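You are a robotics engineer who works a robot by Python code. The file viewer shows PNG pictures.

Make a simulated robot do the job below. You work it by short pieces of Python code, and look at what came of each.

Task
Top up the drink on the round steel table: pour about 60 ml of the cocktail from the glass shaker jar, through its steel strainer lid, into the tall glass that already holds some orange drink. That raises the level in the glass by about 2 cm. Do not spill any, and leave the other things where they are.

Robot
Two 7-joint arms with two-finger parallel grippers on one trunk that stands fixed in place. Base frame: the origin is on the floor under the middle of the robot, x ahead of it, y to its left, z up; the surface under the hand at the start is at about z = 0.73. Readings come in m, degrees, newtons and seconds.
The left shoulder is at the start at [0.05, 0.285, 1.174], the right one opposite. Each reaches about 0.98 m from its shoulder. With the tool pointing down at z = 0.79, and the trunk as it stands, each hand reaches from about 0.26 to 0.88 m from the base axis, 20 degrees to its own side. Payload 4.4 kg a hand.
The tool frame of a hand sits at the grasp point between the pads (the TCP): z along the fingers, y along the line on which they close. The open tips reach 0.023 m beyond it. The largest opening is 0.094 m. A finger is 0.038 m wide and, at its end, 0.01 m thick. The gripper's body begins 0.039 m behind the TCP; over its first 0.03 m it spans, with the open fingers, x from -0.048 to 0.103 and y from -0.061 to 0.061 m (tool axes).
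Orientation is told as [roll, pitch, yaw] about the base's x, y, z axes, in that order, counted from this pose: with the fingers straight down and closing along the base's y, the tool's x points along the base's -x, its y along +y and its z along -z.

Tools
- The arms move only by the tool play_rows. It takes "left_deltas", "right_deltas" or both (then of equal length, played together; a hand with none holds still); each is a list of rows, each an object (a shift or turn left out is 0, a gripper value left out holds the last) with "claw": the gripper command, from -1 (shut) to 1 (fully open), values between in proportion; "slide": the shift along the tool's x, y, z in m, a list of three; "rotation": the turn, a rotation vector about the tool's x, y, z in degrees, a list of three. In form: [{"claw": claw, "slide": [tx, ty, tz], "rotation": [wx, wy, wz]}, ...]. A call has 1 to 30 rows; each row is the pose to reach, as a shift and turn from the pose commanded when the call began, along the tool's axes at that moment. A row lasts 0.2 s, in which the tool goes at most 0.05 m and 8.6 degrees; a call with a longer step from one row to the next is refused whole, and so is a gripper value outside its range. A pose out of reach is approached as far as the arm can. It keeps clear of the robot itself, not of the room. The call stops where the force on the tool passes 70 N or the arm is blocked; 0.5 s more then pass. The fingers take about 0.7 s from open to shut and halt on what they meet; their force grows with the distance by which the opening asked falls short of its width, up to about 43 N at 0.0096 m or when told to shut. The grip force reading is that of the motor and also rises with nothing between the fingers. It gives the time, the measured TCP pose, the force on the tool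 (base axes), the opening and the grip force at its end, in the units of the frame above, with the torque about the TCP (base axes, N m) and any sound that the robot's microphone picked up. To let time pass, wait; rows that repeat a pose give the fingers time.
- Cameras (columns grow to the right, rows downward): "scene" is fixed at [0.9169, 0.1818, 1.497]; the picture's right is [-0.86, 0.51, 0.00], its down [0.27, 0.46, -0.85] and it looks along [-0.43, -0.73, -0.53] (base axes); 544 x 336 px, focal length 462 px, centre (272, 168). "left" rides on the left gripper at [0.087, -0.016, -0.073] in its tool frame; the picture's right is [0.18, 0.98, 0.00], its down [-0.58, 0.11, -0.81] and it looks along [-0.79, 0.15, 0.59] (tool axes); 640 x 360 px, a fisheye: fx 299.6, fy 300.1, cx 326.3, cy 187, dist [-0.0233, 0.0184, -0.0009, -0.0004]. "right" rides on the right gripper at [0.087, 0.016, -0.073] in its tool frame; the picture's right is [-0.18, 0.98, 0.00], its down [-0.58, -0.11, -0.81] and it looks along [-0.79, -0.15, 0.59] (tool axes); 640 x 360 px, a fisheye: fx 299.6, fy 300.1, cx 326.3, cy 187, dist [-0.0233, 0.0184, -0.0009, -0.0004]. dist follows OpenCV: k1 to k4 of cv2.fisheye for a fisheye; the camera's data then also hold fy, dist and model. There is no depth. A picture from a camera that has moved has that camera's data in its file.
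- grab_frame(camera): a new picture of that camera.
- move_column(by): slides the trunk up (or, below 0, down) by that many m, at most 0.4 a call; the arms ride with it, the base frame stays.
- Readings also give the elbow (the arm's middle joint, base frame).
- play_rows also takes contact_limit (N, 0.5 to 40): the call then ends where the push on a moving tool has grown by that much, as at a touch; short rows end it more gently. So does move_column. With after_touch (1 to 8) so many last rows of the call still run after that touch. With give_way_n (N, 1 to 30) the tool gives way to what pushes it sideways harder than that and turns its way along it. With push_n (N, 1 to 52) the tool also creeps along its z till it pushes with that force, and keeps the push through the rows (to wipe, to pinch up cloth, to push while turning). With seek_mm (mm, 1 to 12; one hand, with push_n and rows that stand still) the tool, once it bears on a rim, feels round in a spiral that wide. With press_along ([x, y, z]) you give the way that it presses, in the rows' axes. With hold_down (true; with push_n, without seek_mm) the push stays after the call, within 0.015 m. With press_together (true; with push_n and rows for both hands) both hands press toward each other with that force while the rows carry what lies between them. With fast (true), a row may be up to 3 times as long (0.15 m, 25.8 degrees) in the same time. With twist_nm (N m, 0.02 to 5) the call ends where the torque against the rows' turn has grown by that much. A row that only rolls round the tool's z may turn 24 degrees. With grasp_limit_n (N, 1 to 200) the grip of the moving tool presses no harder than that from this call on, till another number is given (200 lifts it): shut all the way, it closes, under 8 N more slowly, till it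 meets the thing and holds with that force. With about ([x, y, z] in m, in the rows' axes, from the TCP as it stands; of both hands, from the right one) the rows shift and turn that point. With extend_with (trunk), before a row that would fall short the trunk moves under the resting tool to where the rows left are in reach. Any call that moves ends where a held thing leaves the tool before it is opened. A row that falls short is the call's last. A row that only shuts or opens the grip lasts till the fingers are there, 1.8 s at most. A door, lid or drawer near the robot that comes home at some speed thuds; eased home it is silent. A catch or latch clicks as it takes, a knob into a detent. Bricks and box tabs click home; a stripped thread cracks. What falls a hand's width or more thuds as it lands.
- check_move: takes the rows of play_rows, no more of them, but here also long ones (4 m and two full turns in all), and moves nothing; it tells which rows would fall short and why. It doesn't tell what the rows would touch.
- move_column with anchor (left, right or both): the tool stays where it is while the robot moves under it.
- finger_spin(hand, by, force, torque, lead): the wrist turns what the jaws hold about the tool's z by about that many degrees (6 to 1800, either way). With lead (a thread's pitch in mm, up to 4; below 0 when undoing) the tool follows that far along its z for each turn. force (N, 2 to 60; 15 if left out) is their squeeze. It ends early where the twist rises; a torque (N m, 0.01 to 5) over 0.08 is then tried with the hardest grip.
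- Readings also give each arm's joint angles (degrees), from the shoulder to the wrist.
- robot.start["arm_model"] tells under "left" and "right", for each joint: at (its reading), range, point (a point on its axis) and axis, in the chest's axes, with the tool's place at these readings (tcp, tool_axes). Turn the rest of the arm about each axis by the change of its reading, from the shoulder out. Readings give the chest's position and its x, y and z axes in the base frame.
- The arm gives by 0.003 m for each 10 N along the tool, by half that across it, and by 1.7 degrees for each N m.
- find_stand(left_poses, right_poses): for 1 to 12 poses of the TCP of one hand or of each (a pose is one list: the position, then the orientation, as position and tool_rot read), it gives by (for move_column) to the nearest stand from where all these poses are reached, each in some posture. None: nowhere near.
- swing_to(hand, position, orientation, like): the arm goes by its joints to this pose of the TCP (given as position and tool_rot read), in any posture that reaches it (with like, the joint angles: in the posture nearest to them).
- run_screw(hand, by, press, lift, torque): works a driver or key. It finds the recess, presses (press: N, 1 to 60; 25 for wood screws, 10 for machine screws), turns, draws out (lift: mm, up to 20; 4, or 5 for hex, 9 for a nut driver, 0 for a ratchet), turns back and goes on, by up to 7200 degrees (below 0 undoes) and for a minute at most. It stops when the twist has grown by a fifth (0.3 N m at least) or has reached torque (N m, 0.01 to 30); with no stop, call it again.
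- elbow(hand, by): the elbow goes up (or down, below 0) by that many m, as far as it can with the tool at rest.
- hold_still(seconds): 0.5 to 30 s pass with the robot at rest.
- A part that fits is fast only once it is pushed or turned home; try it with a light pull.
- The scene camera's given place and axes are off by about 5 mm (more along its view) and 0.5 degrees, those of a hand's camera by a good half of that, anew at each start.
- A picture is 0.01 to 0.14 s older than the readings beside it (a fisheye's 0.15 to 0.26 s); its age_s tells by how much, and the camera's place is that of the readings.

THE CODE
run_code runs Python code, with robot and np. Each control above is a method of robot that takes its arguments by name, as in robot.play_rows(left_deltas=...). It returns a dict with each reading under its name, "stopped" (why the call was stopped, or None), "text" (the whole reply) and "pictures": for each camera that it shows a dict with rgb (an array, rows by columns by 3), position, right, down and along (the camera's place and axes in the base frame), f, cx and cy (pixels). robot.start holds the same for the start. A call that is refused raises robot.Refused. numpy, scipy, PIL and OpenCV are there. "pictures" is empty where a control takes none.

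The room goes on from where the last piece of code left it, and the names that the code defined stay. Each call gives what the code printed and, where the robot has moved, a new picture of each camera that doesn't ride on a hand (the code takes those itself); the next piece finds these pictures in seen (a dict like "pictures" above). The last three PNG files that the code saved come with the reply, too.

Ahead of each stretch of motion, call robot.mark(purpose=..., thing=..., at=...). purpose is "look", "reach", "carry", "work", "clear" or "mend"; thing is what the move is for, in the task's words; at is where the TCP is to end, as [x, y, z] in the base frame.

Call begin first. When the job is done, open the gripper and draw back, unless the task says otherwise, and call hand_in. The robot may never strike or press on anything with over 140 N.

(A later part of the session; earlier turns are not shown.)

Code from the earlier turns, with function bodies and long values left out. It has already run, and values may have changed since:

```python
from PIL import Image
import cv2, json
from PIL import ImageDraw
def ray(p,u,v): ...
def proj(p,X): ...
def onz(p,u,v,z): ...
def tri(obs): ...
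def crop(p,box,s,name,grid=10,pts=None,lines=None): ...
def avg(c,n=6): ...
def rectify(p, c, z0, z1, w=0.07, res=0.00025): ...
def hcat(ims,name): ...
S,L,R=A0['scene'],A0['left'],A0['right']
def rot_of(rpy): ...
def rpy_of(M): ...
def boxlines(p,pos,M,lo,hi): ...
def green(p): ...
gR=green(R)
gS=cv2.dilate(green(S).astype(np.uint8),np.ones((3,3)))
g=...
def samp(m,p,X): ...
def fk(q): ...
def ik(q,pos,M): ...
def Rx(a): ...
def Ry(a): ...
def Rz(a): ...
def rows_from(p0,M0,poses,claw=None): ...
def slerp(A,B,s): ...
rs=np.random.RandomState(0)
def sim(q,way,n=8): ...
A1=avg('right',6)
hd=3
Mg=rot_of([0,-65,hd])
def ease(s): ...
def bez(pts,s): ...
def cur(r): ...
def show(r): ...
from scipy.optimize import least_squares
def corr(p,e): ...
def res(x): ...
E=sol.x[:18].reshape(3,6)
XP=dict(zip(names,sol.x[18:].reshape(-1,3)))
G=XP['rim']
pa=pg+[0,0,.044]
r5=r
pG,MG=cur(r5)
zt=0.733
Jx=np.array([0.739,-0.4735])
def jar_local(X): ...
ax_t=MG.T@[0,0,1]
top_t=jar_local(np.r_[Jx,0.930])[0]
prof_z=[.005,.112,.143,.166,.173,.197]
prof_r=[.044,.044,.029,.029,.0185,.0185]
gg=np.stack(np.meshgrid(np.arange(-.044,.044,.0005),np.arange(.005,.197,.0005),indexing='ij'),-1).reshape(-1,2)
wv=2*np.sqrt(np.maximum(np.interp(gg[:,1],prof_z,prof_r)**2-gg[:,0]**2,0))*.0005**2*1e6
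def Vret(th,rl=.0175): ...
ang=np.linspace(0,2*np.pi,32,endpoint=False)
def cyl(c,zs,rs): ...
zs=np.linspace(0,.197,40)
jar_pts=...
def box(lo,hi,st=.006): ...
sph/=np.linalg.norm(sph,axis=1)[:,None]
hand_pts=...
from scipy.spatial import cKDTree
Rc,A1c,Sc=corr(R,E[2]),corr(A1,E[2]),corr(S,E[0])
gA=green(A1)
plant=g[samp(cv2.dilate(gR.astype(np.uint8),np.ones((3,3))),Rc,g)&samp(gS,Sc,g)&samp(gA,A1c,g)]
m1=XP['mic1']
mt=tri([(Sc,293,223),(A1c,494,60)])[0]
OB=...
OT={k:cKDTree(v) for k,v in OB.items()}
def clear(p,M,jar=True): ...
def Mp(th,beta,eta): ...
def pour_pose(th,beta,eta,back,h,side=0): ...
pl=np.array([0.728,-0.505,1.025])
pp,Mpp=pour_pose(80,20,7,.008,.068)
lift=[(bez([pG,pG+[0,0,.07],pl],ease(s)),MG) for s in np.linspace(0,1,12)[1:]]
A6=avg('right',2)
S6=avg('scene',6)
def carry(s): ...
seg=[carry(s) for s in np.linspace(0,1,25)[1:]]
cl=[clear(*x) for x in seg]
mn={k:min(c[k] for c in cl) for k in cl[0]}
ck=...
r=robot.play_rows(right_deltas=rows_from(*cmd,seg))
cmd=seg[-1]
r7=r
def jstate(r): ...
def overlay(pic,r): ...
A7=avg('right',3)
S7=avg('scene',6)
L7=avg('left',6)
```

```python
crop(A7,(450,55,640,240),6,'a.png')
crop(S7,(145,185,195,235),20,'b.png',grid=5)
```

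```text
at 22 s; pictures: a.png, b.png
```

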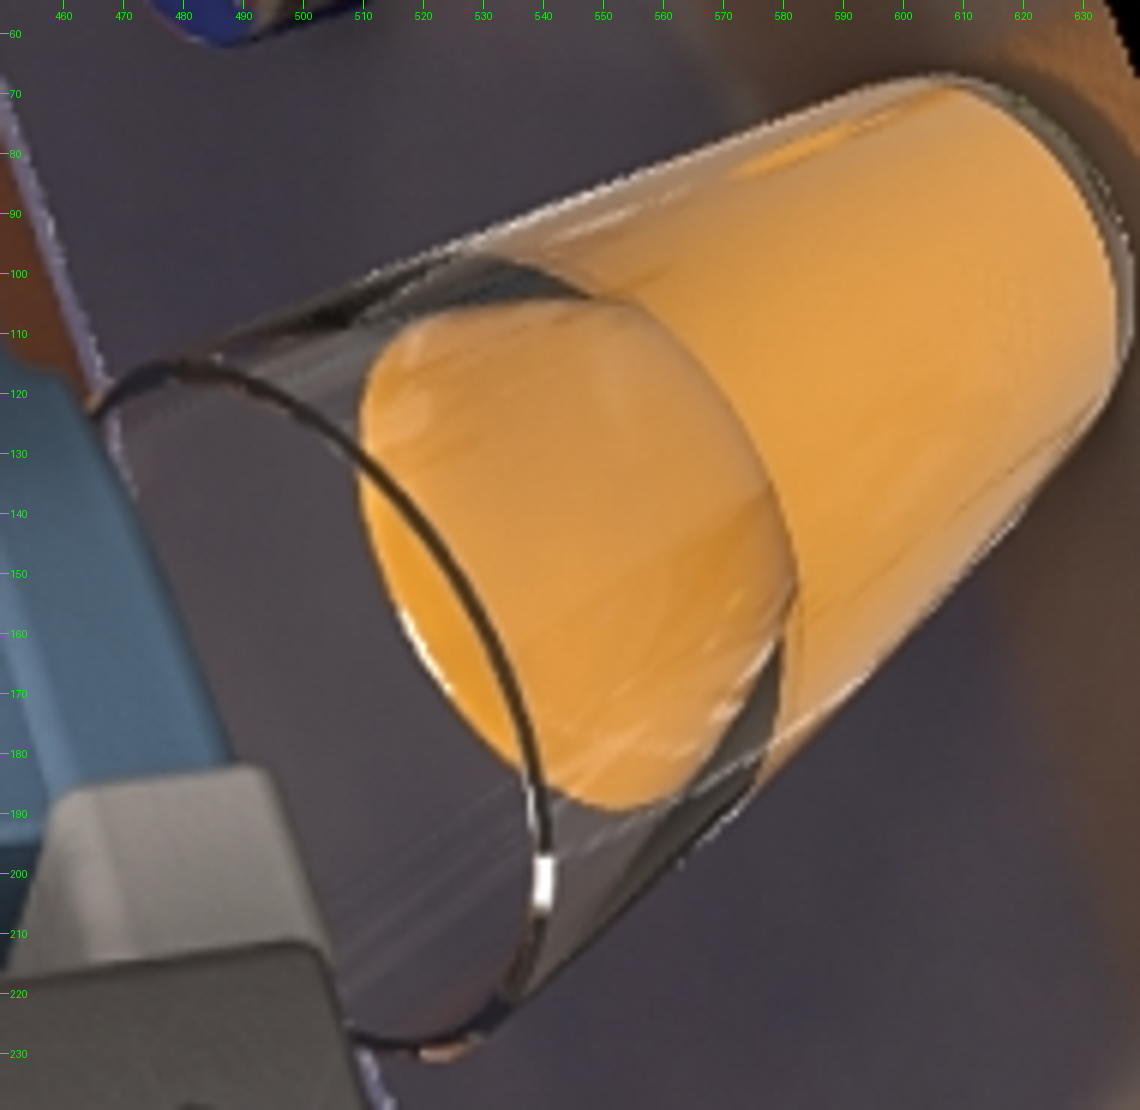

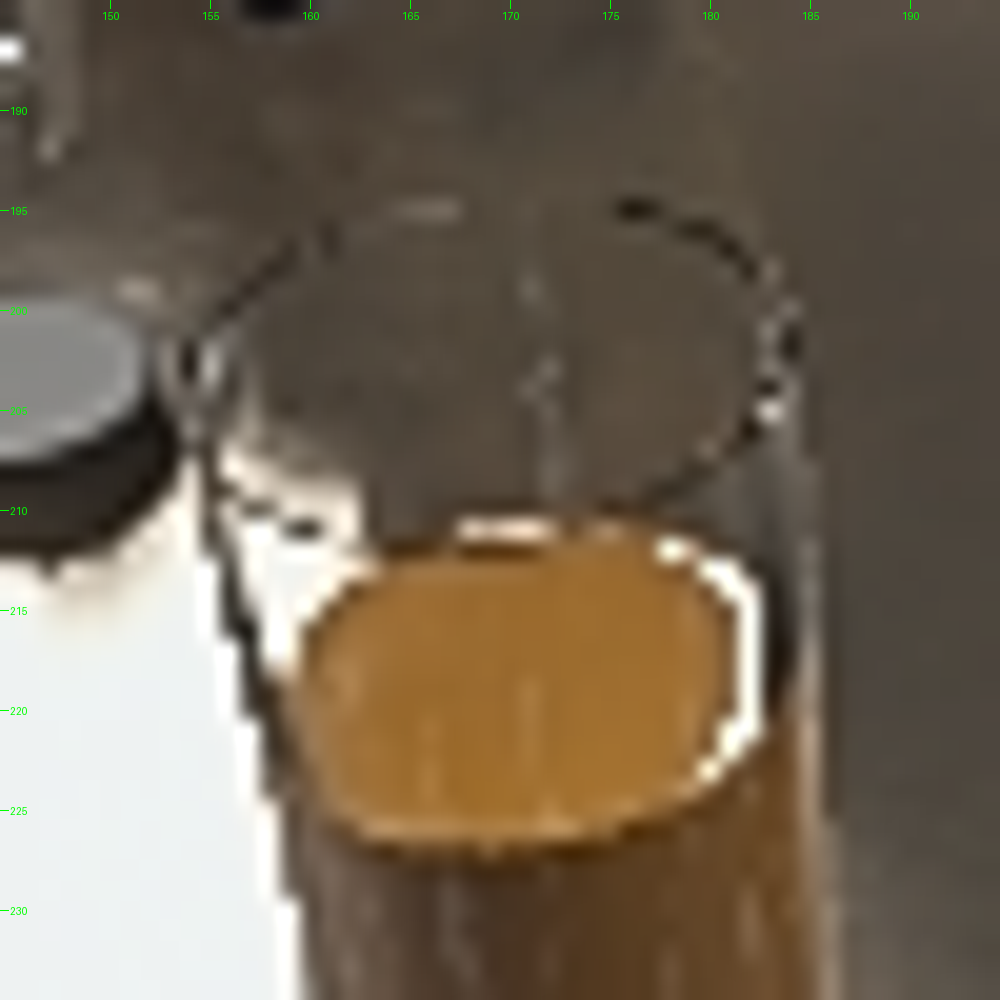

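```python
cv=lambda P_,x0,y0,s:[(x0+x/s-.5,y0+y/s-.5) for x,y in P_]
rimA=cv([(95,413),(130,383),(185,370),(250,385),(310,418),(370,467),(430,540),(485,630),(522,725),(543,830),(540,915),(515,985),(480,1028),(430,1046),(370,1040)],450,55,6)
rimS=cv([(430,210),(635,209),(720,236),(790,340),(755,425),(670,495),(480,552),(300,528),(225,487),(200,345),(270,275)],145,185,20)
levA=cv([(520,263),(590,295),(650,320),(720,405),(770,490),(797,570),(780,720)],450,55,6)
levAfar=cv([(365,520),(385,580),(420,655),(470,725),(510,765)],450,55,6)
def fitc(sets,r_=None):
    def f(x):
        rr=r_ or x[3]
        return np.array([(np.linalg.norm(onz(p,u,v,x[2])[:2]-x[:2])-rr)*1000 for p,pts in sets for u,v in pts])
    s=least_squares(f,[.689,-.652,.88,.0325],x_scale=.01); return s.x,np.abs(s.fun).mean()
A7c=corr(A7,E[2])
print(fitc([(A7c,rimA)],.0325),fitc([(A7,rimA)],.0325))
print(fitc([(A7c,rimA),(Sc,rimS)]),fitc([(A7,rimA),(Sc,rimS)]),fitc([(A7,rimA),(S,rimS)]))
p,M=cur(r7); print(proj(Sc,p+M@top_t),proj(Sc,p+M@[0,0,-.162]))
x,_=fitc([(A7c,rimA),(Sc,rimS)])
for z in (.83,.834,.838):
    print(z,[round(np.linalg.norm(onz(A7c,u,v,z)[:2]-x[:2]),4) for u,v in levA+levAfar], np.linalg.norm(onz(Sc,169,226.7,z)[:2]-x[:2]))
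```

```text
(array([ 0.6829, -0.6571,  0.8793,  0.0325]), np.float64(0.17084916044323767)) (array([ 0.6815, -0.6587,  0.8812,  0.0325]), np.float64(0.19229747445645617))
(array([ 0.6841, -0.6559,  0.8783,  0.033 ]), np.float64(0.2502911674935041)) (array([ 0.6842, -0.6558,  0.8784,  0.0332]), np.float64(0.2768233636754098)) (array([ 0.6876, -0.656 ,  0.8783,  0.0341]), np.float64(2.2633422877415135))
[[161.3221 167.6082]] [[222.1496 129.4408]]
0.83 [np.float64(0.0282), np.float64(0.0258), np.float64(0.0266), np.float64(0.0255), np.float64(0.0263), np.float64(0.0275), np.float64(0.0287), np.float64(0.0367), np.float64(0.0367), np.float64(0.0369), np.float64(0.0365), np.float64(0.036)] 0.02361411944569181
0.834 [np.float64(0.0293), np.float64(0.028), np.float64(0.0294), np.float64(0.0288), np.float64(0.0295), np.float64(0.0303), np.float64(0.0299), np.float64(0.032), np.float64(0.0318), np.float64(0.0319), np.float64(0.0317), np.float64(0.0316)] 0.028466959001697184
0.838 [np.float64(0.0308), np.float64(0.0305), np.float64(0.0323), np.float64(0.032), np.float64(0.0327), np.float64(0.0331), np.float64(0.0315), np.float64(0.0275), np.float64(0.0269), np.float64(0.0269), np.float64(0.027), np.float64(0.0274)] 0.033381736391480614
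at 22 s; pictures: none, as the robot has not moved
```

```python
G=np.array([0.6843,-0.6557,0.879]); ZR=0.880
OB['glass']=cyl(G,np.linspace(zt,ZR,20),[.034]*20); OT['glass']=cKDTree(OB['glass'])
def pour_pose(th,beta=20,eta=7,back=.006,h=None,side=0.001):
    if h is None: h=np.interp(th,[70,80,85,92,100],[.066,.052,.046,.041,.036])
    M=Mp(th,beta,eta); d=Rz(eta)@[0,1,0]; low=Rz(eta)@Rx(-th)@[0,1,0]
    lip=np.r_[G[:2],ZR]-back*d+[0,0,h]+Rz(eta)@[side,0,0]
    return lip-0.019*low-M@top_t,M
def jstate(r):
    p,M=cur(r); a=M@ax_t; low=np.array([0,0,-1.])+a*a[2]; low/=np.linalg.norm(low)
    return round(float(np.degrees(np.arccos(a[2]))),2), p+M@top_t+.019*low-np.r_[G[:2],ZR]
print([clear(*pour_pose(t)) for t in (70,80,85,92,100)])
def waterline(r,V):
    th=np.radians(jstate(r)[0]); hh=(gg[:,1]-.197)*np.cos(th)-gg[:,0]*np.sin(th); o=np.argsort(hh); lev=np.interp(V,np.cumsum(wv[o]),hh[o])
    p,M=cur(r); zl=(p+M@top_t)[2]+lev
    a=np.linspace(0,2*np.pi,720); out=[]
    for z in np.arange(.06,.197,.004):
        rr=np.interp(z,prof_z,prof_r); X=p+jar_local(np.c_[Jx[0]+rr*np.cos(a),Jx[1]+rr*np.sin(a),np.full(720,z+zt)])@M.T
        out+=list(X[np.nonzero(np.diff(np.sign(X[:,2]-zl)))[0]])
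    return np.array(out)
tgt=pour_pose(85)
robot.mark(purpose='work',thing='pour the cocktail from the shaker jar into the tall glass',at=pour_pose(94)[0].tolist())
seg=[(cmd[0]+(tgt[0]-cmd[0])*ease(s),slerp(cmd[1],tgt[1],ease(s))) for s in np.linspace(0,1,9)[1:]]
r=robot.play_rows(right_deltas=rows_from(*cmd,seg)); show(r); cmd=seg[-1]; r8=r; th=85
print(jstate(r))
A8=avg('right',3); crop(A8,(200,0,640,300),3,'a.png',grid=50,pts=proj(corr(A8,E[2]),np.r_[waterline(r,176),cyl(G,[.879,.835],[.033,.0305])]))
S8=avg('scene',4); crop(S8,(110,110,250,270),7,'c.png')
```

```text
[{'glass': 0.019, 'bottle': 0.035, 'plant': 0.048, 'mic': 0.244, 'mic2': 0.096}, {'glass': 0.011, 'bottle': 0.035, 'plant': 0.032, 'mic': 0.228, 'mic2': 0.095}, {'glass': 0.008, 'bottle': 0.036, 'plant': 0.026, 'mic': 0.22, 'mic2': 0.097}, {'glass': 0.007, 'bottle': 0.037, 'plant': 0.022, 'mic': 0.211, 'mic2': 0.099}, {'glass': 0.008, 'bottle': 0.039, 'plant': 0.018, 'mic': 0.2, 'mic2': 0.102}]
{'stopped': None, 'time_s': 24.6, 'right_position': [0.6863, -0.7017, 0.9441], 'right_tool_rot': [-70.0, 2.7, 74.1], 'right_force': [-0.5, 0.1, -6.3], 'right_wrist_torque': [0.55, 0.12, -0.01], 'right_gripper_width': 0.072, 'right_grip_force': 41.7, 'right_joint angles': [-49.1, 133.4, -6.3, 85.9, -27.6, -30.8, 80.2], 'right_elbow': [0.2791, -0.5898, 1.2971], "right joints allow a turn about the tool's z of": [160.0, -270.0], 'chest position': [0.0003, -0.002, 1.1254]}
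(84.48, array([ 0.0012, -0.007 ,  0.0472]))
at 25 s; pictures: scene, a.png, c.png
```

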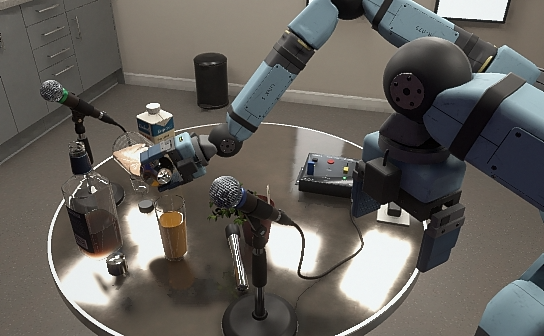

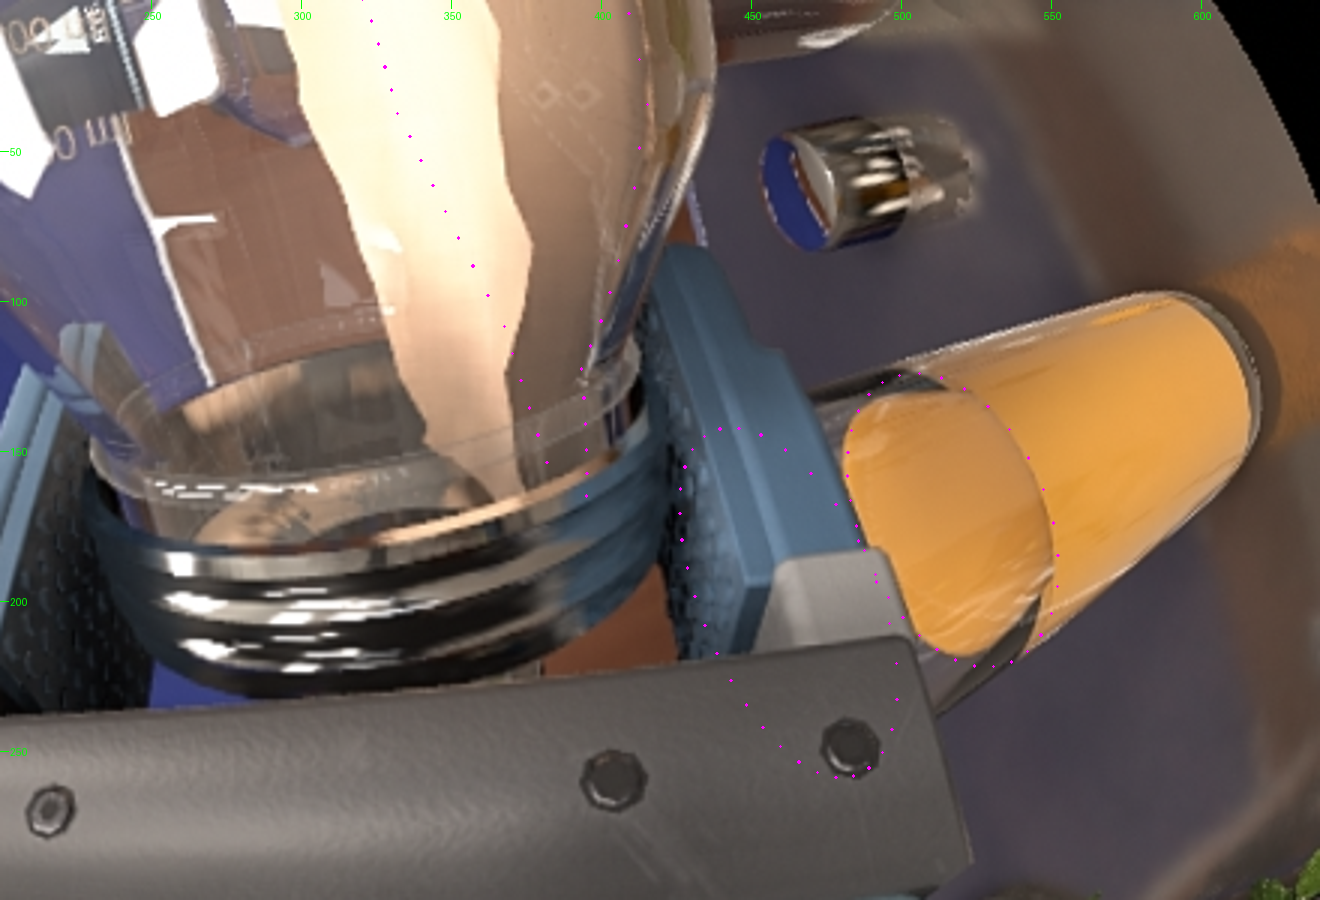

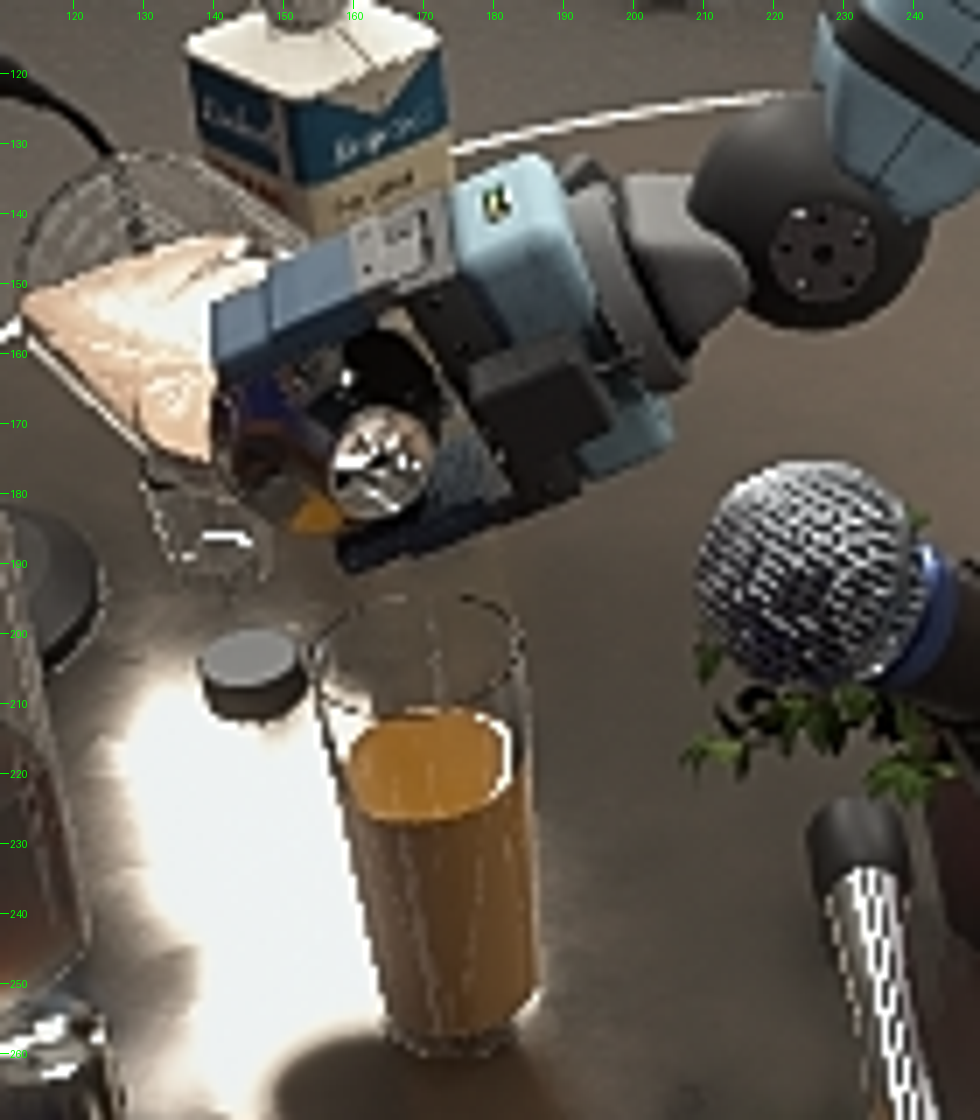

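```python
log=[]
def tilt(to,n,eased=False,**kw):
    global cmd,th,r
    ss=np.linspace(0,1,n+1)[1:]
    if eased: ss=ease(ss)
    seg=[pour_pose(th+(to-th)*s,**kw) for s in ss]
    r=robot.play_rows(right_deltas=rows_from(*cmd,seg)); cmd=seg[-1]; th=to
    assert r['stopped'] is None, r['text']
    return r
def snap():
    p=robot.grab_frame(camera='scene')['pictures']['scene']; log.append((r['time_s'],th,jstate(r)[0],p)); return p
def diff(a,b):
    d=np.abs(a['rgb'][197:225,161:180].astype(float)-b['rgb'][197:225,161:180]).max(2); return int((d>25).sum())
def strip(items,name,box=(145,160,195,240),s=6,per=6):
    rows=(len(items)+per-1)//per; w,h=(box[2]-box[0])*s,(box[3]-box[1])*s
    o=Image.new('RGB',(w*min(per,len(items)),h*rows))
    for i,(t,a,b,p) in enumerate(items):
        im=Image.fromarray(p['rgb']).crop(box).resize((w,h),Image.BICUBIC); ImageDraw.Draw(im).text((2,2),'%.1f s %.1f %.1f'%(t,a,b),fill=(0,255,0)); o.paste(im,(w*(i%per),h*(i//per)))
    o.save(name)
tilt(88.5,6); prev=snap(); dd=diff(prev,S8); print(th,jstate(r),dd)
while th<93 and dd<14:
    tilt(th+0.5,2); p=snap(); dd=diff(p,prev); prev=p; print(r['time_s'],th,jstate(r),dd,r['right_force'],r['right_wrist_torque'])
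strip(log[-6:],'a.png')
```

```text
88.5 (88.01, array([-0.0003, -0.0061,  0.0445])) 0
26.9 89.0 (88.55, array([ 0.0003, -0.0063,  0.0442])) 0 [-0.6, 0.3, -5.7] [0.56, 0.13, 0.0]
27.7 89.5 (89.1, array([-0.0002, -0.0061,  0.0443])) 0 [-0.5, -0.4, -6.5] [0.47, 0.07, 0.02]
28.5 90.0 (89.36, array([ 0.0002, -0.0069,  0.0431])) 0 [-0.2, -0.1, -6.3] [0.51, 0.1, 0.04]
29.0 90.5 (89.85, array([-0.0001, -0.0066,  0.0434])) 0 [-0.1, -0.6, -6.3] [0.52, 0.1, 0.0]
30.0 91.0 (90.87, array([ 0.0017, -0.007 ,  0.0421])) 0 [-0.6, -0.2, -6.4] [0.53, 0.1, -0.02]
31.0 91.5 (91.51, array([ 0.0006, -0.007 ,  0.0418])) 0 [-0.2, -0.2, -6.6] [0.49, 0.11, 0.0]
32.0 92.0 (91.77, array([ 0.0002, -0.0069,  0.0414])) 0 [-0.7, 1.1, -7.4] [0.49, 0.1, 0.02]
32.9 92.5 (92.14, array([ 0.0009, -0.0079,  0.0421])) 0 [-0.1, -0.6, -6.7] [0.52, 0.11, -0.02]
33.6 93.0 (92.77, array([ 0.0007, -0.007 ,  0.0398])) 0 [0.1, 0.4, -6.5] [0.51, 0.1, -0.03]
at 34 s; pictures: scene, a.png
```

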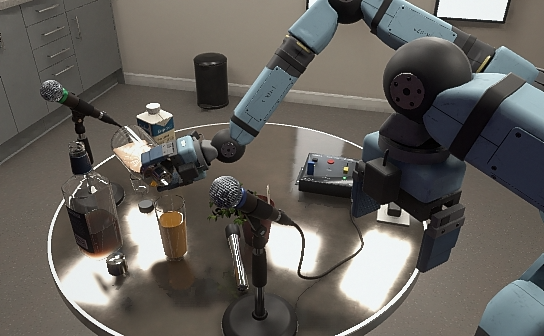

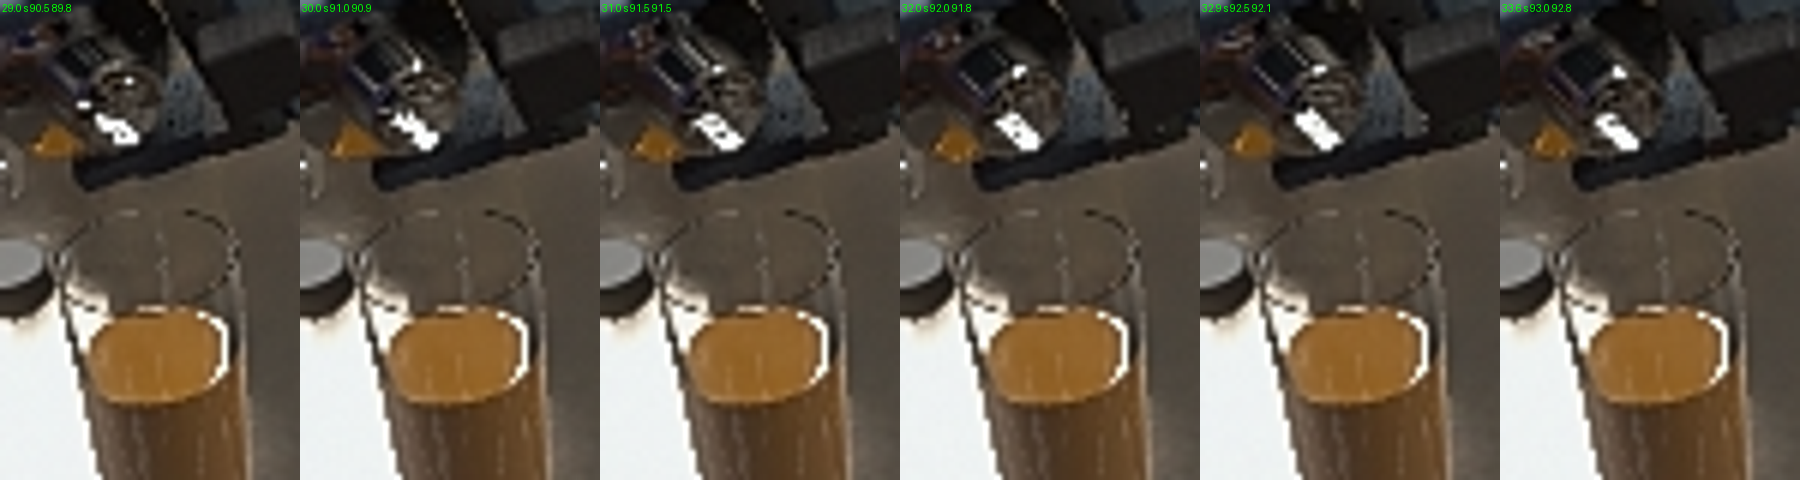

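```python
A9=avg('right',2); r9=r; crop(A9,(200,0,640,300),3,'a.png',grid=50,pts=proj(corr(A9,E[2]),np.r_[waterline(r,176),cyl(G,[.879,.835],[.033,.0305])]))
S9=avg('scene',3); crop(S9,(110,110,250,270),7,'c.png')
```

```text
at 34 s; pictures: a.png, c.png
```

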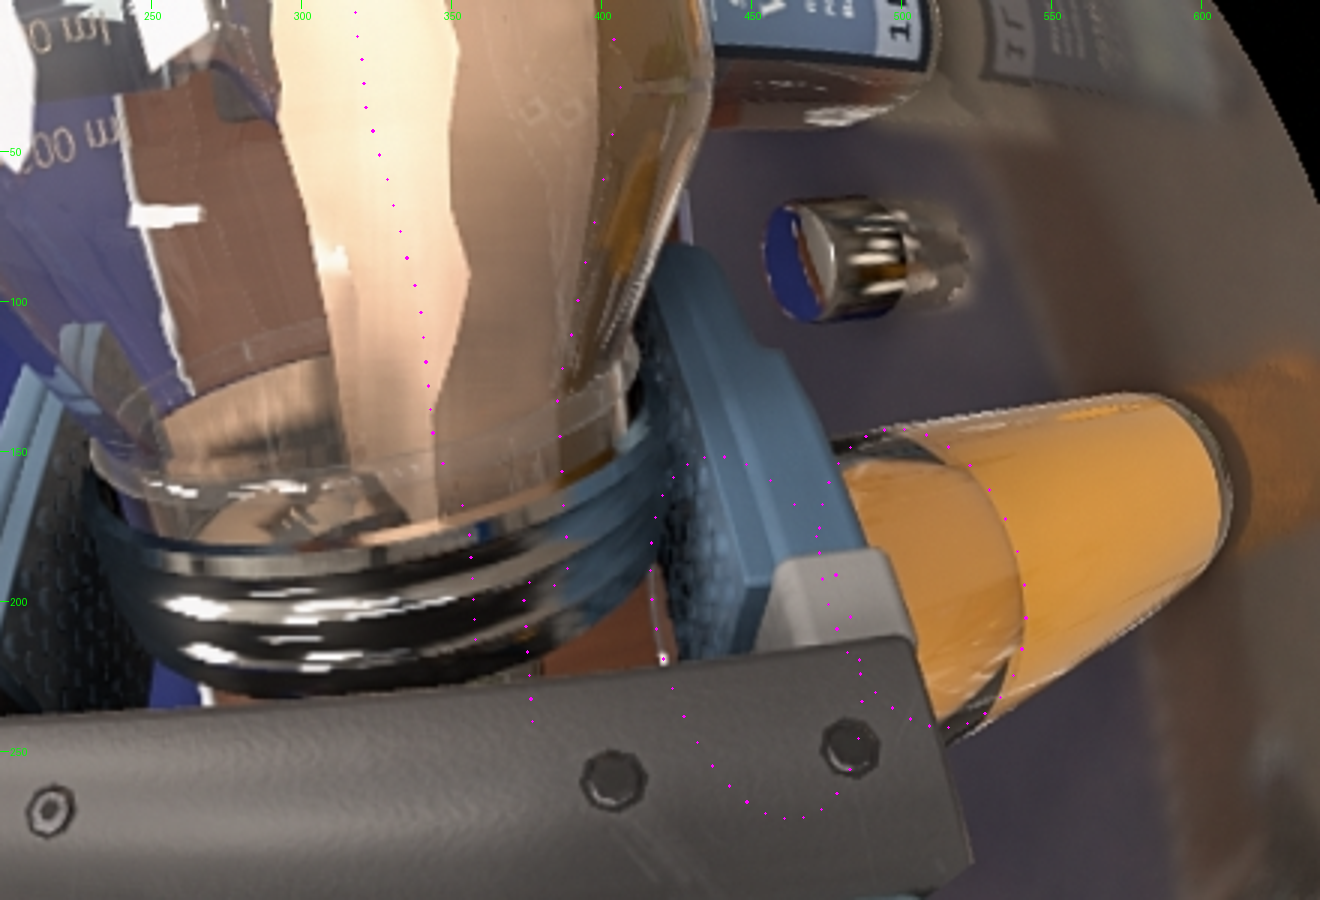

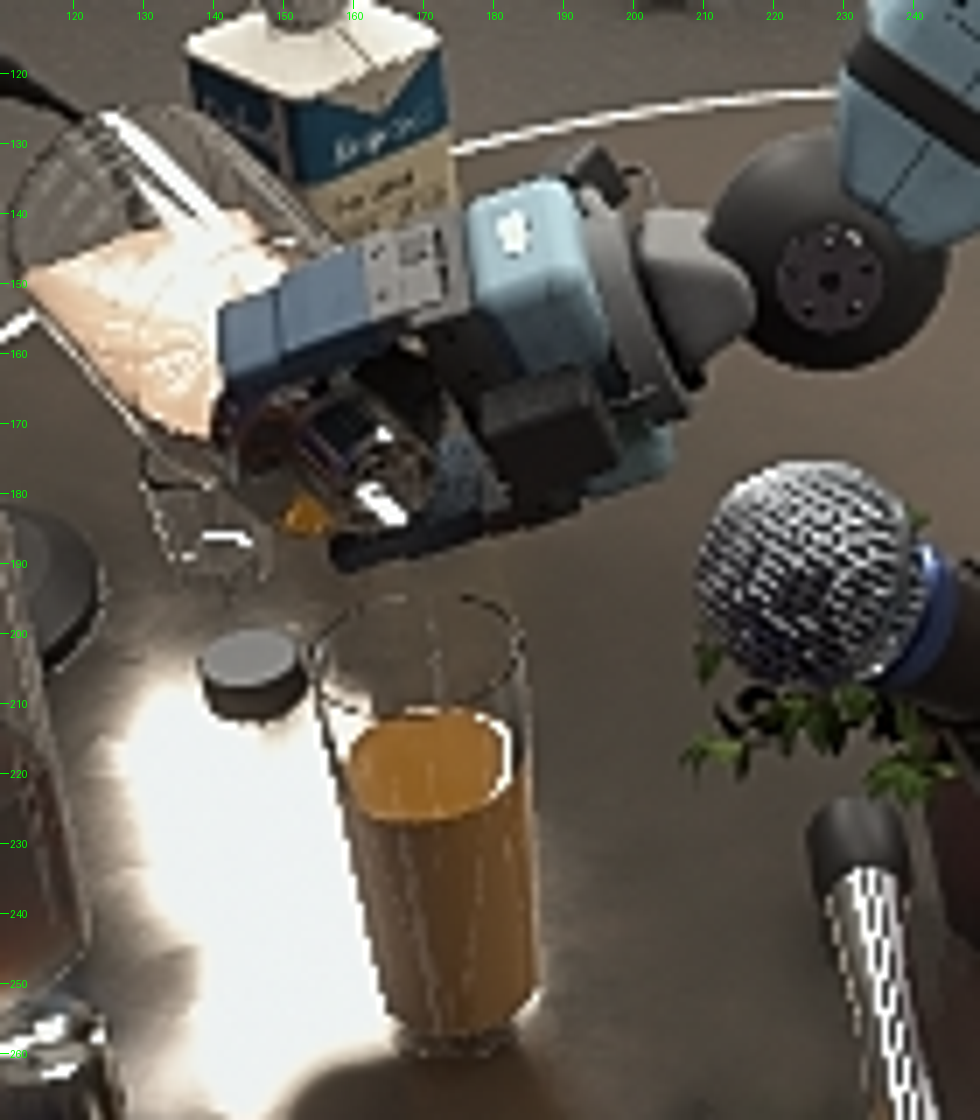

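```python
dd=0
while th<98 and dd<4:
    tilt(th+0.6,2); p=snap(); dd=diff(p,S9); print(r['time_s'],th,jstate(r),dd,r['right_force'],r['right_wrist_torque'])
strip(log[-6:],'a.png')
```

```text
34.0 93.6 (93.11, array([-0.0008, -0.0066,  0.0421])) 0 [-0.3, -0.1, -5.9] [0.49, 0.09, 0.03]
34.5 94.19999999999999 (93.55, array([-0.0009, -0.0064,  0.0414])) 0 [0.1, -0.1, -5.5] [0.46, 0.08, 0.0]
35.4 94.79999999999998 (94.63, array([ 0.0014, -0.0066,  0.0396])) 0 [-1.4, 0.2, -7.5] [0.52, 0.07, -0.03]
35.9 95.39999999999998 (95.2, array([ 0.0011, -0.0067,  0.0396])) 0 [-0.2, -0.2, -6.4] [0.52, 0.1, 0.01]
36.6 95.99999999999997 (95.7, array([ 0.0011, -0.0072,  0.0386])) 0 [-0.4, -0.6, -6.8] [0.47, 0.08, 0.0]
37.1 96.59999999999997 (95.92, array([ 0.0017, -0.0076,  0.039 ])) 0 [-0.3, 0.5, -7.5] [0.5, 0.07, -0.02]
37.9 97.19999999999996 (96.77, array([ 0.0013, -0.0071,  0.0378])) 0 [0.0, -0.3, -6.2] [0.58, 0.13, -0.03]
38.6 97.79999999999995 (97.31, array([ 0.0012, -0.0058,  0.0387])) 0 [0.5, 0.4, -6.2] [0.44, 0.14, 0.0]
39.3 98.39999999999995 (98.27, array([ 0.0014, -0.0062,  0.0382])) 0 [-0.3, 0.2, -6.6] [0.5, 0.09, 0.0]
at 39 s; pictures: scene, a.png
```

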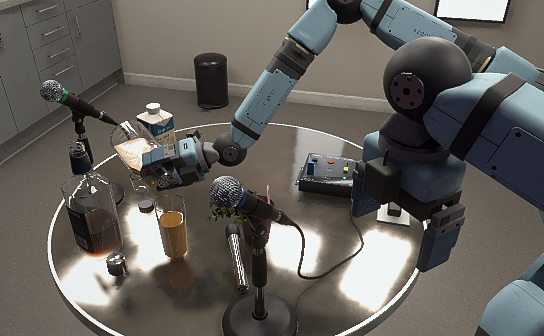

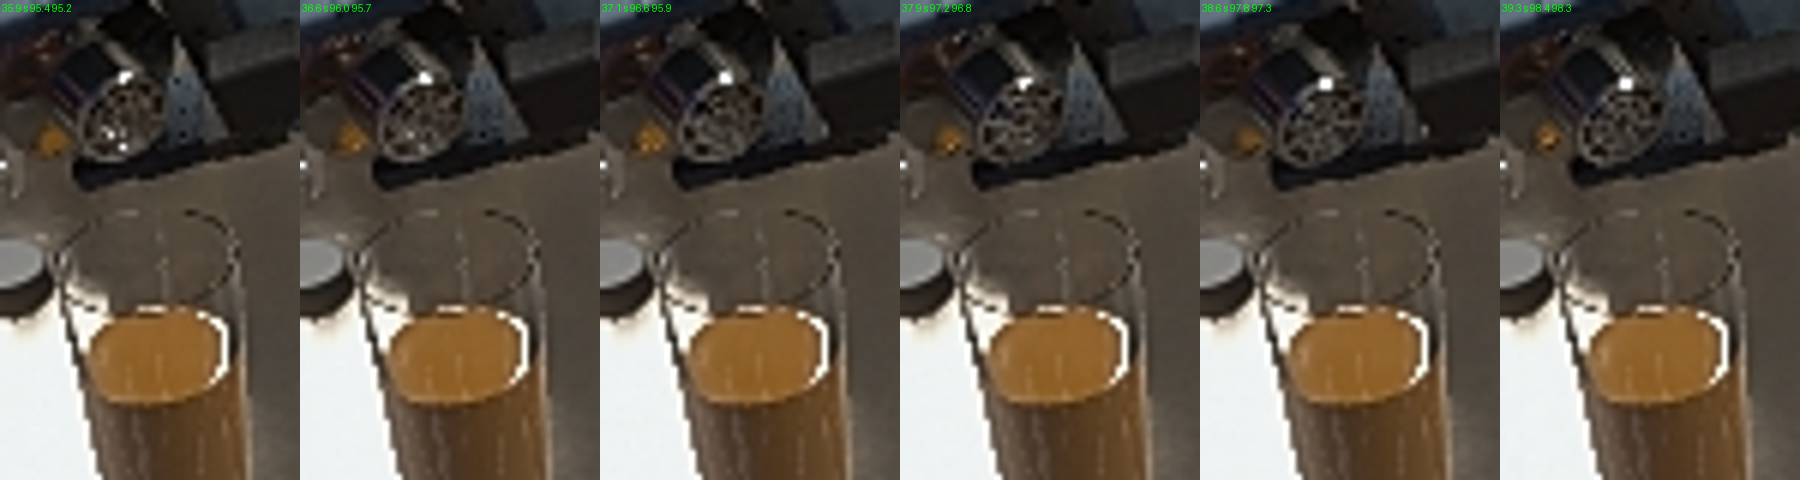

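```python
A10=avg('right',2); r10=r; crop(A10,(200,0,640,300),3,'a.png',grid=50,pts=proj(corr(A10,E[2]),np.r_[waterline(r,176),cyl(G,[.879,.835],[.033,.0305])]))
S10=avg('scene',3); crop(S10,(110,110,250,290),7,'c.png')
def head(thd,V,rl=.0175):
    t=np.radians(thd); hh=(gg[:,1]-.197)*np.cos(t)-(gg[:,0]-rl)*np.sin(t); o=np.argsort(hh); return np.interp(V,np.cumsum(wv[o]),hh[o])
for t in (98,100,103,106,110,115,120,130): print(t,head(t,176).round(4),head(t,116).round(4),clear(*pour_pose(t)),clear(*pour_pose(t,beta=25,eta=10)))
```

```text
98 0.013 0.0079 {'glass': 0.008, 'bottle': 0.039, 'plant': 0.018, 'mic': 0.203, 'mic2': 0.101} {'glass': 0.008, 'bottle': 0.033, 'plant': 0.026, 'mic': 0.21, 'mic2': 0.101}
100 0.0166 0.0115 {'glass': 0.008, 'bottle': 0.039, 'plant': 0.018, 'mic': 0.2, 'mic2': 0.102} {'glass': 0.009, 'bottle': 0.033, 'plant': 0.024, 'mic': 0.206, 'mic2': 0.102}
103 0.0218 0.0165 {'glass': 0.01, 'bottle': 0.041, 'plant': 0.016, 'mic': 0.197, 'mic2': 0.103} {'glass': 0.011, 'bottle': 0.036, 'plant': 0.023, 'mic': 0.202, 'mic2': 0.103}
106 0.0267 0.021 {'glass': 0.012, 'bottle': 0.044, 'plant': 0.013, 'mic': 0.193, 'mic2': 0.105} {'glass': 0.013, 'bottle': 0.038, 'plant': 0.023, 'mic': 0.198, 'mic2': 0.104}
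110 0.0327 0.0264 {'glass': 0.015, 'bottle': 0.047, 'plant': 0.008, 'mic': 0.189, 'mic2': 0.108} {'glass': 0.016, 'bottle': 0.042, 'plant': 0.019, 'mic': 0.193, 'mic2': 0.107}
115 0.0396 0.0323 {'glass': 0.018, 'bottle': 0.051, 'plant': 0.003, 'mic': 0.184, 'mic2': 0.113} {'glass': 0.019, 'bottle': 0.047, 'plant': 0.012, 'mic': 0.187, 'mic2': 0.112}
120 0.0458 0.0376 {'glass': 0.019, 'bottle': 0.056, 'plant': 0.002, 'mic': 0.179, 'mic2': 0.119} {'glass': 0.023, 'bottle': 0.053, 'plant': 0.006, 'mic': 0.181, 'mic2': 0.118}
130 0.0564 0.0468 {'glass': 0.021, 'bottle': 0.065, 'plant': 0.001, 'mic': 0.172, 'mic2': 0.135} {'glass': 0.025, 'bottle': 0.063, 'plant': 0.002, 'mic': 0.172, 'mic2': 0.133}
at 39 s; pictures: a.png, c.png
```

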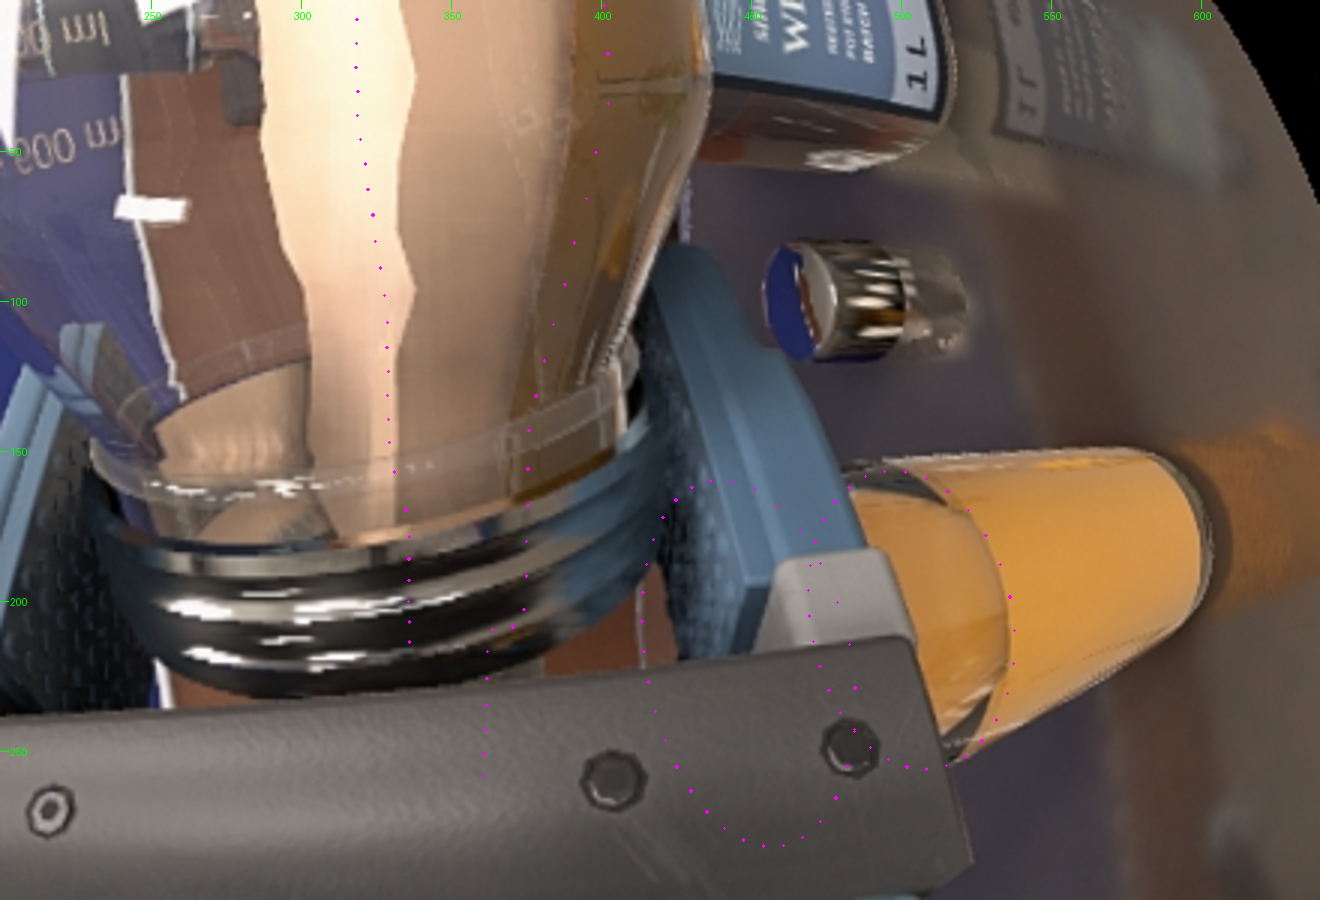

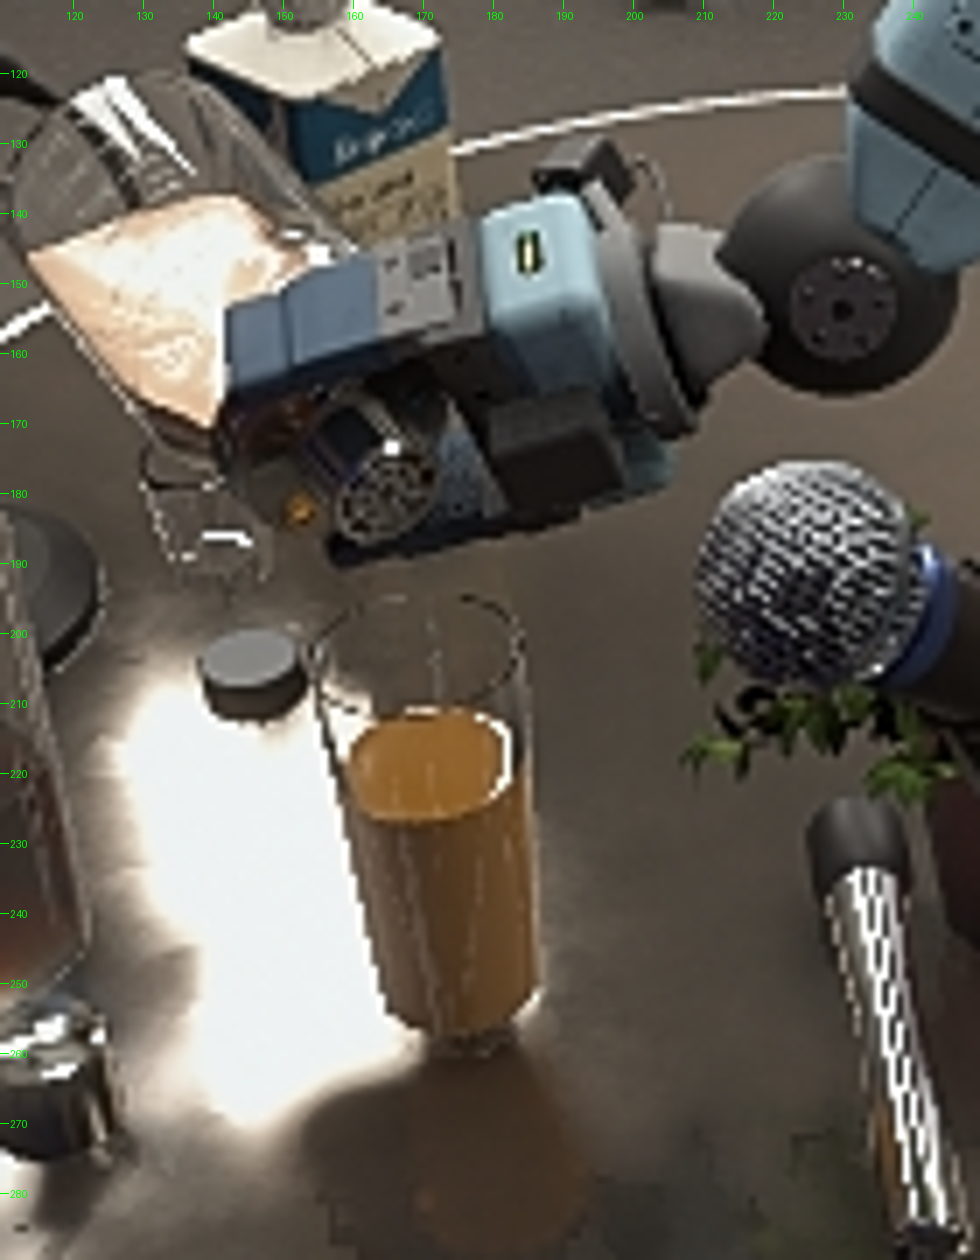

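```python
for t,b,e in ((98.4,22,9),(101,24,10),(104,26,11),(108,28,12),(114,30,14),(120,32,16)):
    print(t,[(h,)+tuple(list(clear(*pour_pose(t,b,e,.021,h)).values())[:3]) for h in (.036,.032,.028,.024)])
print(robot.check_move(right_deltas=rows_from(*cmd,[pour_pose(t,b,e,.021,.028) for t,b,e in ((101,24,10),(108,28,12),(120,32,16))]))['text'])
```

```text
98.4 [(0.036, 0.017, 0.034, 0.032), (0.032, 0.015, 0.033, 0.029), (0.028, 0.013, 0.032, 0.026), (0.024, 0.012, 0.032, 0.023)]
101 [(0.036, 0.019, 0.033, 0.034), (0.032, 0.017, 0.032, 0.031), (0.028, 0.015, 0.031, 0.028), (0.024, 0.014, 0.03, 0.025)]
104 [(0.036, 0.021, 0.033, 0.036), (0.032, 0.019, 0.032, 0.032), (0.028, 0.017, 0.031, 0.029), (0.024, 0.016, 0.029, 0.026)]
108 [(0.036, 0.024, 0.034, 0.034), (0.032, 0.022, 0.033, 0.03), (0.028, 0.02, 0.031, 0.027), (0.024, 0.018, 0.03, 0.024)]
114 [(0.036, 0.028, 0.037, 0.029), (0.032, 0.026, 0.035, 0.026), (0.028, 0.023, 0.033, 0.022), (0.024, 0.021, 0.031, 0.019)]
120 [(0.036, 0.032, 0.04, 0.024), (0.032, 0.029, 0.038, 0.02), (0.028, 0.027, 0.036, 0.017), (0.024, 0.024, 0.034, 0.013)]
every row is in reach
at 39 s; pictures: scene
```

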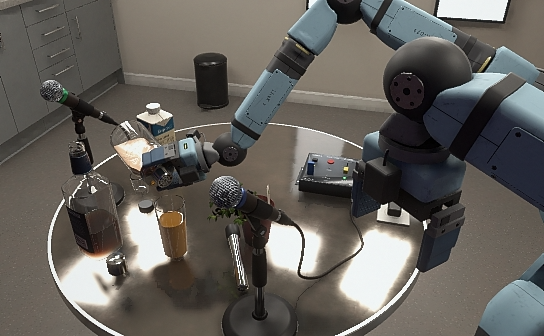

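```python
dS=Sc['position'][:2]-G[:2]; aS=np.arctan2(dS[1],dS[0])
zz=np.arange(.820,.874,.0005)
def profile(p,cam=None,a0=aS,span=35,zz=zz):
    cam=cam or Sc; aa=a0+np.radians(np.linspace(-span,span,21)); rr=.0303+(zz-.835)*.035
    X=np.stack([G[0]+rr[:,None]*np.cos(aa),G[1]+rr[:,None]*np.sin(aa),zz[:,None]+0*aa],-1)
    uv=proj(cam,X.reshape(-1,3)).reshape(len(zz),-1,2).astype(np.float32)
    return cv2.remap(p['rgb'].astype(np.float32),uv[...,0],uv[...,1],cv2.INTER_LINEAR)
def level(p):
    pr=profile(p).mean(1); d=np.linalg.norm(pr[8:]-pr[:-8],axis=1); i=d.argmax(); return zz[4+i],d[i]
z0=np.mean([level(p)[0] for p in (S,S7,S8,S9,S10)]); print([level(p) for p in (S,S7,S8,S9,S10)],z0)
def pp2(t): return pour_pose(t,np.interp(t,[80,98,104,120],[20,22,25,32]),np.interp(t,[80,98,104,120],[7,9,10,16]),.019,np.interp(t,[80,90,98,104],[.052,.036,.027,.024]))
print([(t,)+tuple(clear(*pp2(t)).values())[:3] for t in (80,85,90,94,99,104,110)])
def tilt(to,n,eased=False):
    global cmd,th,r
    ss=np.linspace(0,1,n+1)[1:]
    if eased: ss=ease(ss)
    seg=[pp2(th+(to-th)*s) for s in ss]
    r=robot.play_rows(right_deltas=rows_from(*cmd,seg)); cmd=seg[-1]; th=to
    return r
def rep(p):
    z,c=level(p); print(r['time_s'],round(th,1),jstate(r),'diff',diff(p,S10),'rise %.1f c %.0f'%((z-z0)*1000,c),r.get('right_mean force'),r['stopped']); return (z-z0)*1000
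tgt=pp2(99)
seg=[(cmd[0]+(tgt[0]-cmd[0])*np.array([ease(s),ease(s),ease(s)**1.5]),slerp(cmd[1],tgt[1],ease(s))) for s in np.linspace(0,1,8)[1:]]
assert min(clear(*x)['glass'] for x in seg)>=.007
r=robot.play_rows(right_deltas=rows_from(*cmd,seg)); cmd=seg[-1]; th=99
ref=p=snap(); rep(p); dd=diff(p,S10)
while th<107 and dd<6 and r['stopped'] is None:
    tilt(th+0.7,2); p=snap(); dd=diff(p,ref); rep(p)
if dd>=6:
    hist=[(r['time_s'],(level(p)[0]-z0)*1000)]
    for k in range(20):
        r=robot.hold_still(seconds=0.5); p=snap(); h=rep(p); hist.append((r['time_s'],h))
        a,b=hist[max(0,len(hist)-4)],hist[-1]; rate=max(0,(b[1]-a[1])/(b[0]-a[0]))
        if h+rate*1.0>=17: tilt(90,4,True); rep(snap()); break
        if k>=3 and h+rate*5<15: break
strip(log[-12:],'a.png')
```

```text
[(np.float64(0.8349999999999983), np.float32(167.30312)), (np.float64(0.8354999999999982), np.float32(112.964874)), (np.float64(0.8354999999999982), np.float32(101.85507)), (np.float64(0.8354999999999982), np.float32(90.32769)), (np.float64(0.8354999999999982), np.float32(88.58495))] 0.8353999999999984
[(80, 0.014, 0.035, 0.041), (85, 0.011, 0.034, 0.037), (90, 0.01, 0.033, 0.032), (94, 0.01, 0.033, 0.029), (99, 0.011, 0.032, 0.024), (104, 0.014, 0.032, 0.022), (110, 0.017, 0.031, 0.02)]
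41.1 99 (98.7, array([ 0.0026, -0.0195,  0.0278])) diff 2 rise 0.1 c 90 None None
42.0 99.7 (99.31, array([ 0.0027, -0.0202,  0.0277])) diff 0 rise 0.1 c 90 None None
42.8 100.4 (99.92, array([ 0.0022, -0.0204,  0.0269])) diff 1 rise 0.1 c 88 None None
43.7 101.1 (100.75, array([ 0.003 , -0.0203,  0.0267])) diff 0 rise 0.1 c 87 None None
44.5 101.8 (101.24, array([ 0.0034, -0.0195,  0.0267])) diff 0 rise 0.1 c 86 None None
45.4 102.5 (102.08, array([ 0.0036, -0.02  ,  0.0258])) diff 0 rise 0.1 c 85 None None
46.2 103.2 (102.87, array([ 0.0032, -0.0204,  0.0253])) diff 36 rise 0.6 c 99 None None
47.2 103.2 (102.87, array([ 0.0032, -0.0203,  0.0253])) diff 10 rise 0.1 c 84 [-0.02, 0.07, -6.37] None
47.7 103.2 (102.87, array([ 0.0032, -0.0203,  0.0254])) diff 11 rise 0.1 c 85 [0.41, -0.19, -6.08] None
48.2 103.2 (102.87, array([ 0.0032, -0.0203,  0.0254])) diff 10 rise 0.1 c 85 [0.16, 0.0, -6.26] None
48.7 103.2 (102.87, array([ 0.0032, -0.0203,  0.0254])) diff 11 rise 0.1 c 85 [0.0, -0.43, -6.3] None
at 49 s; pictures: scene, a.png
```

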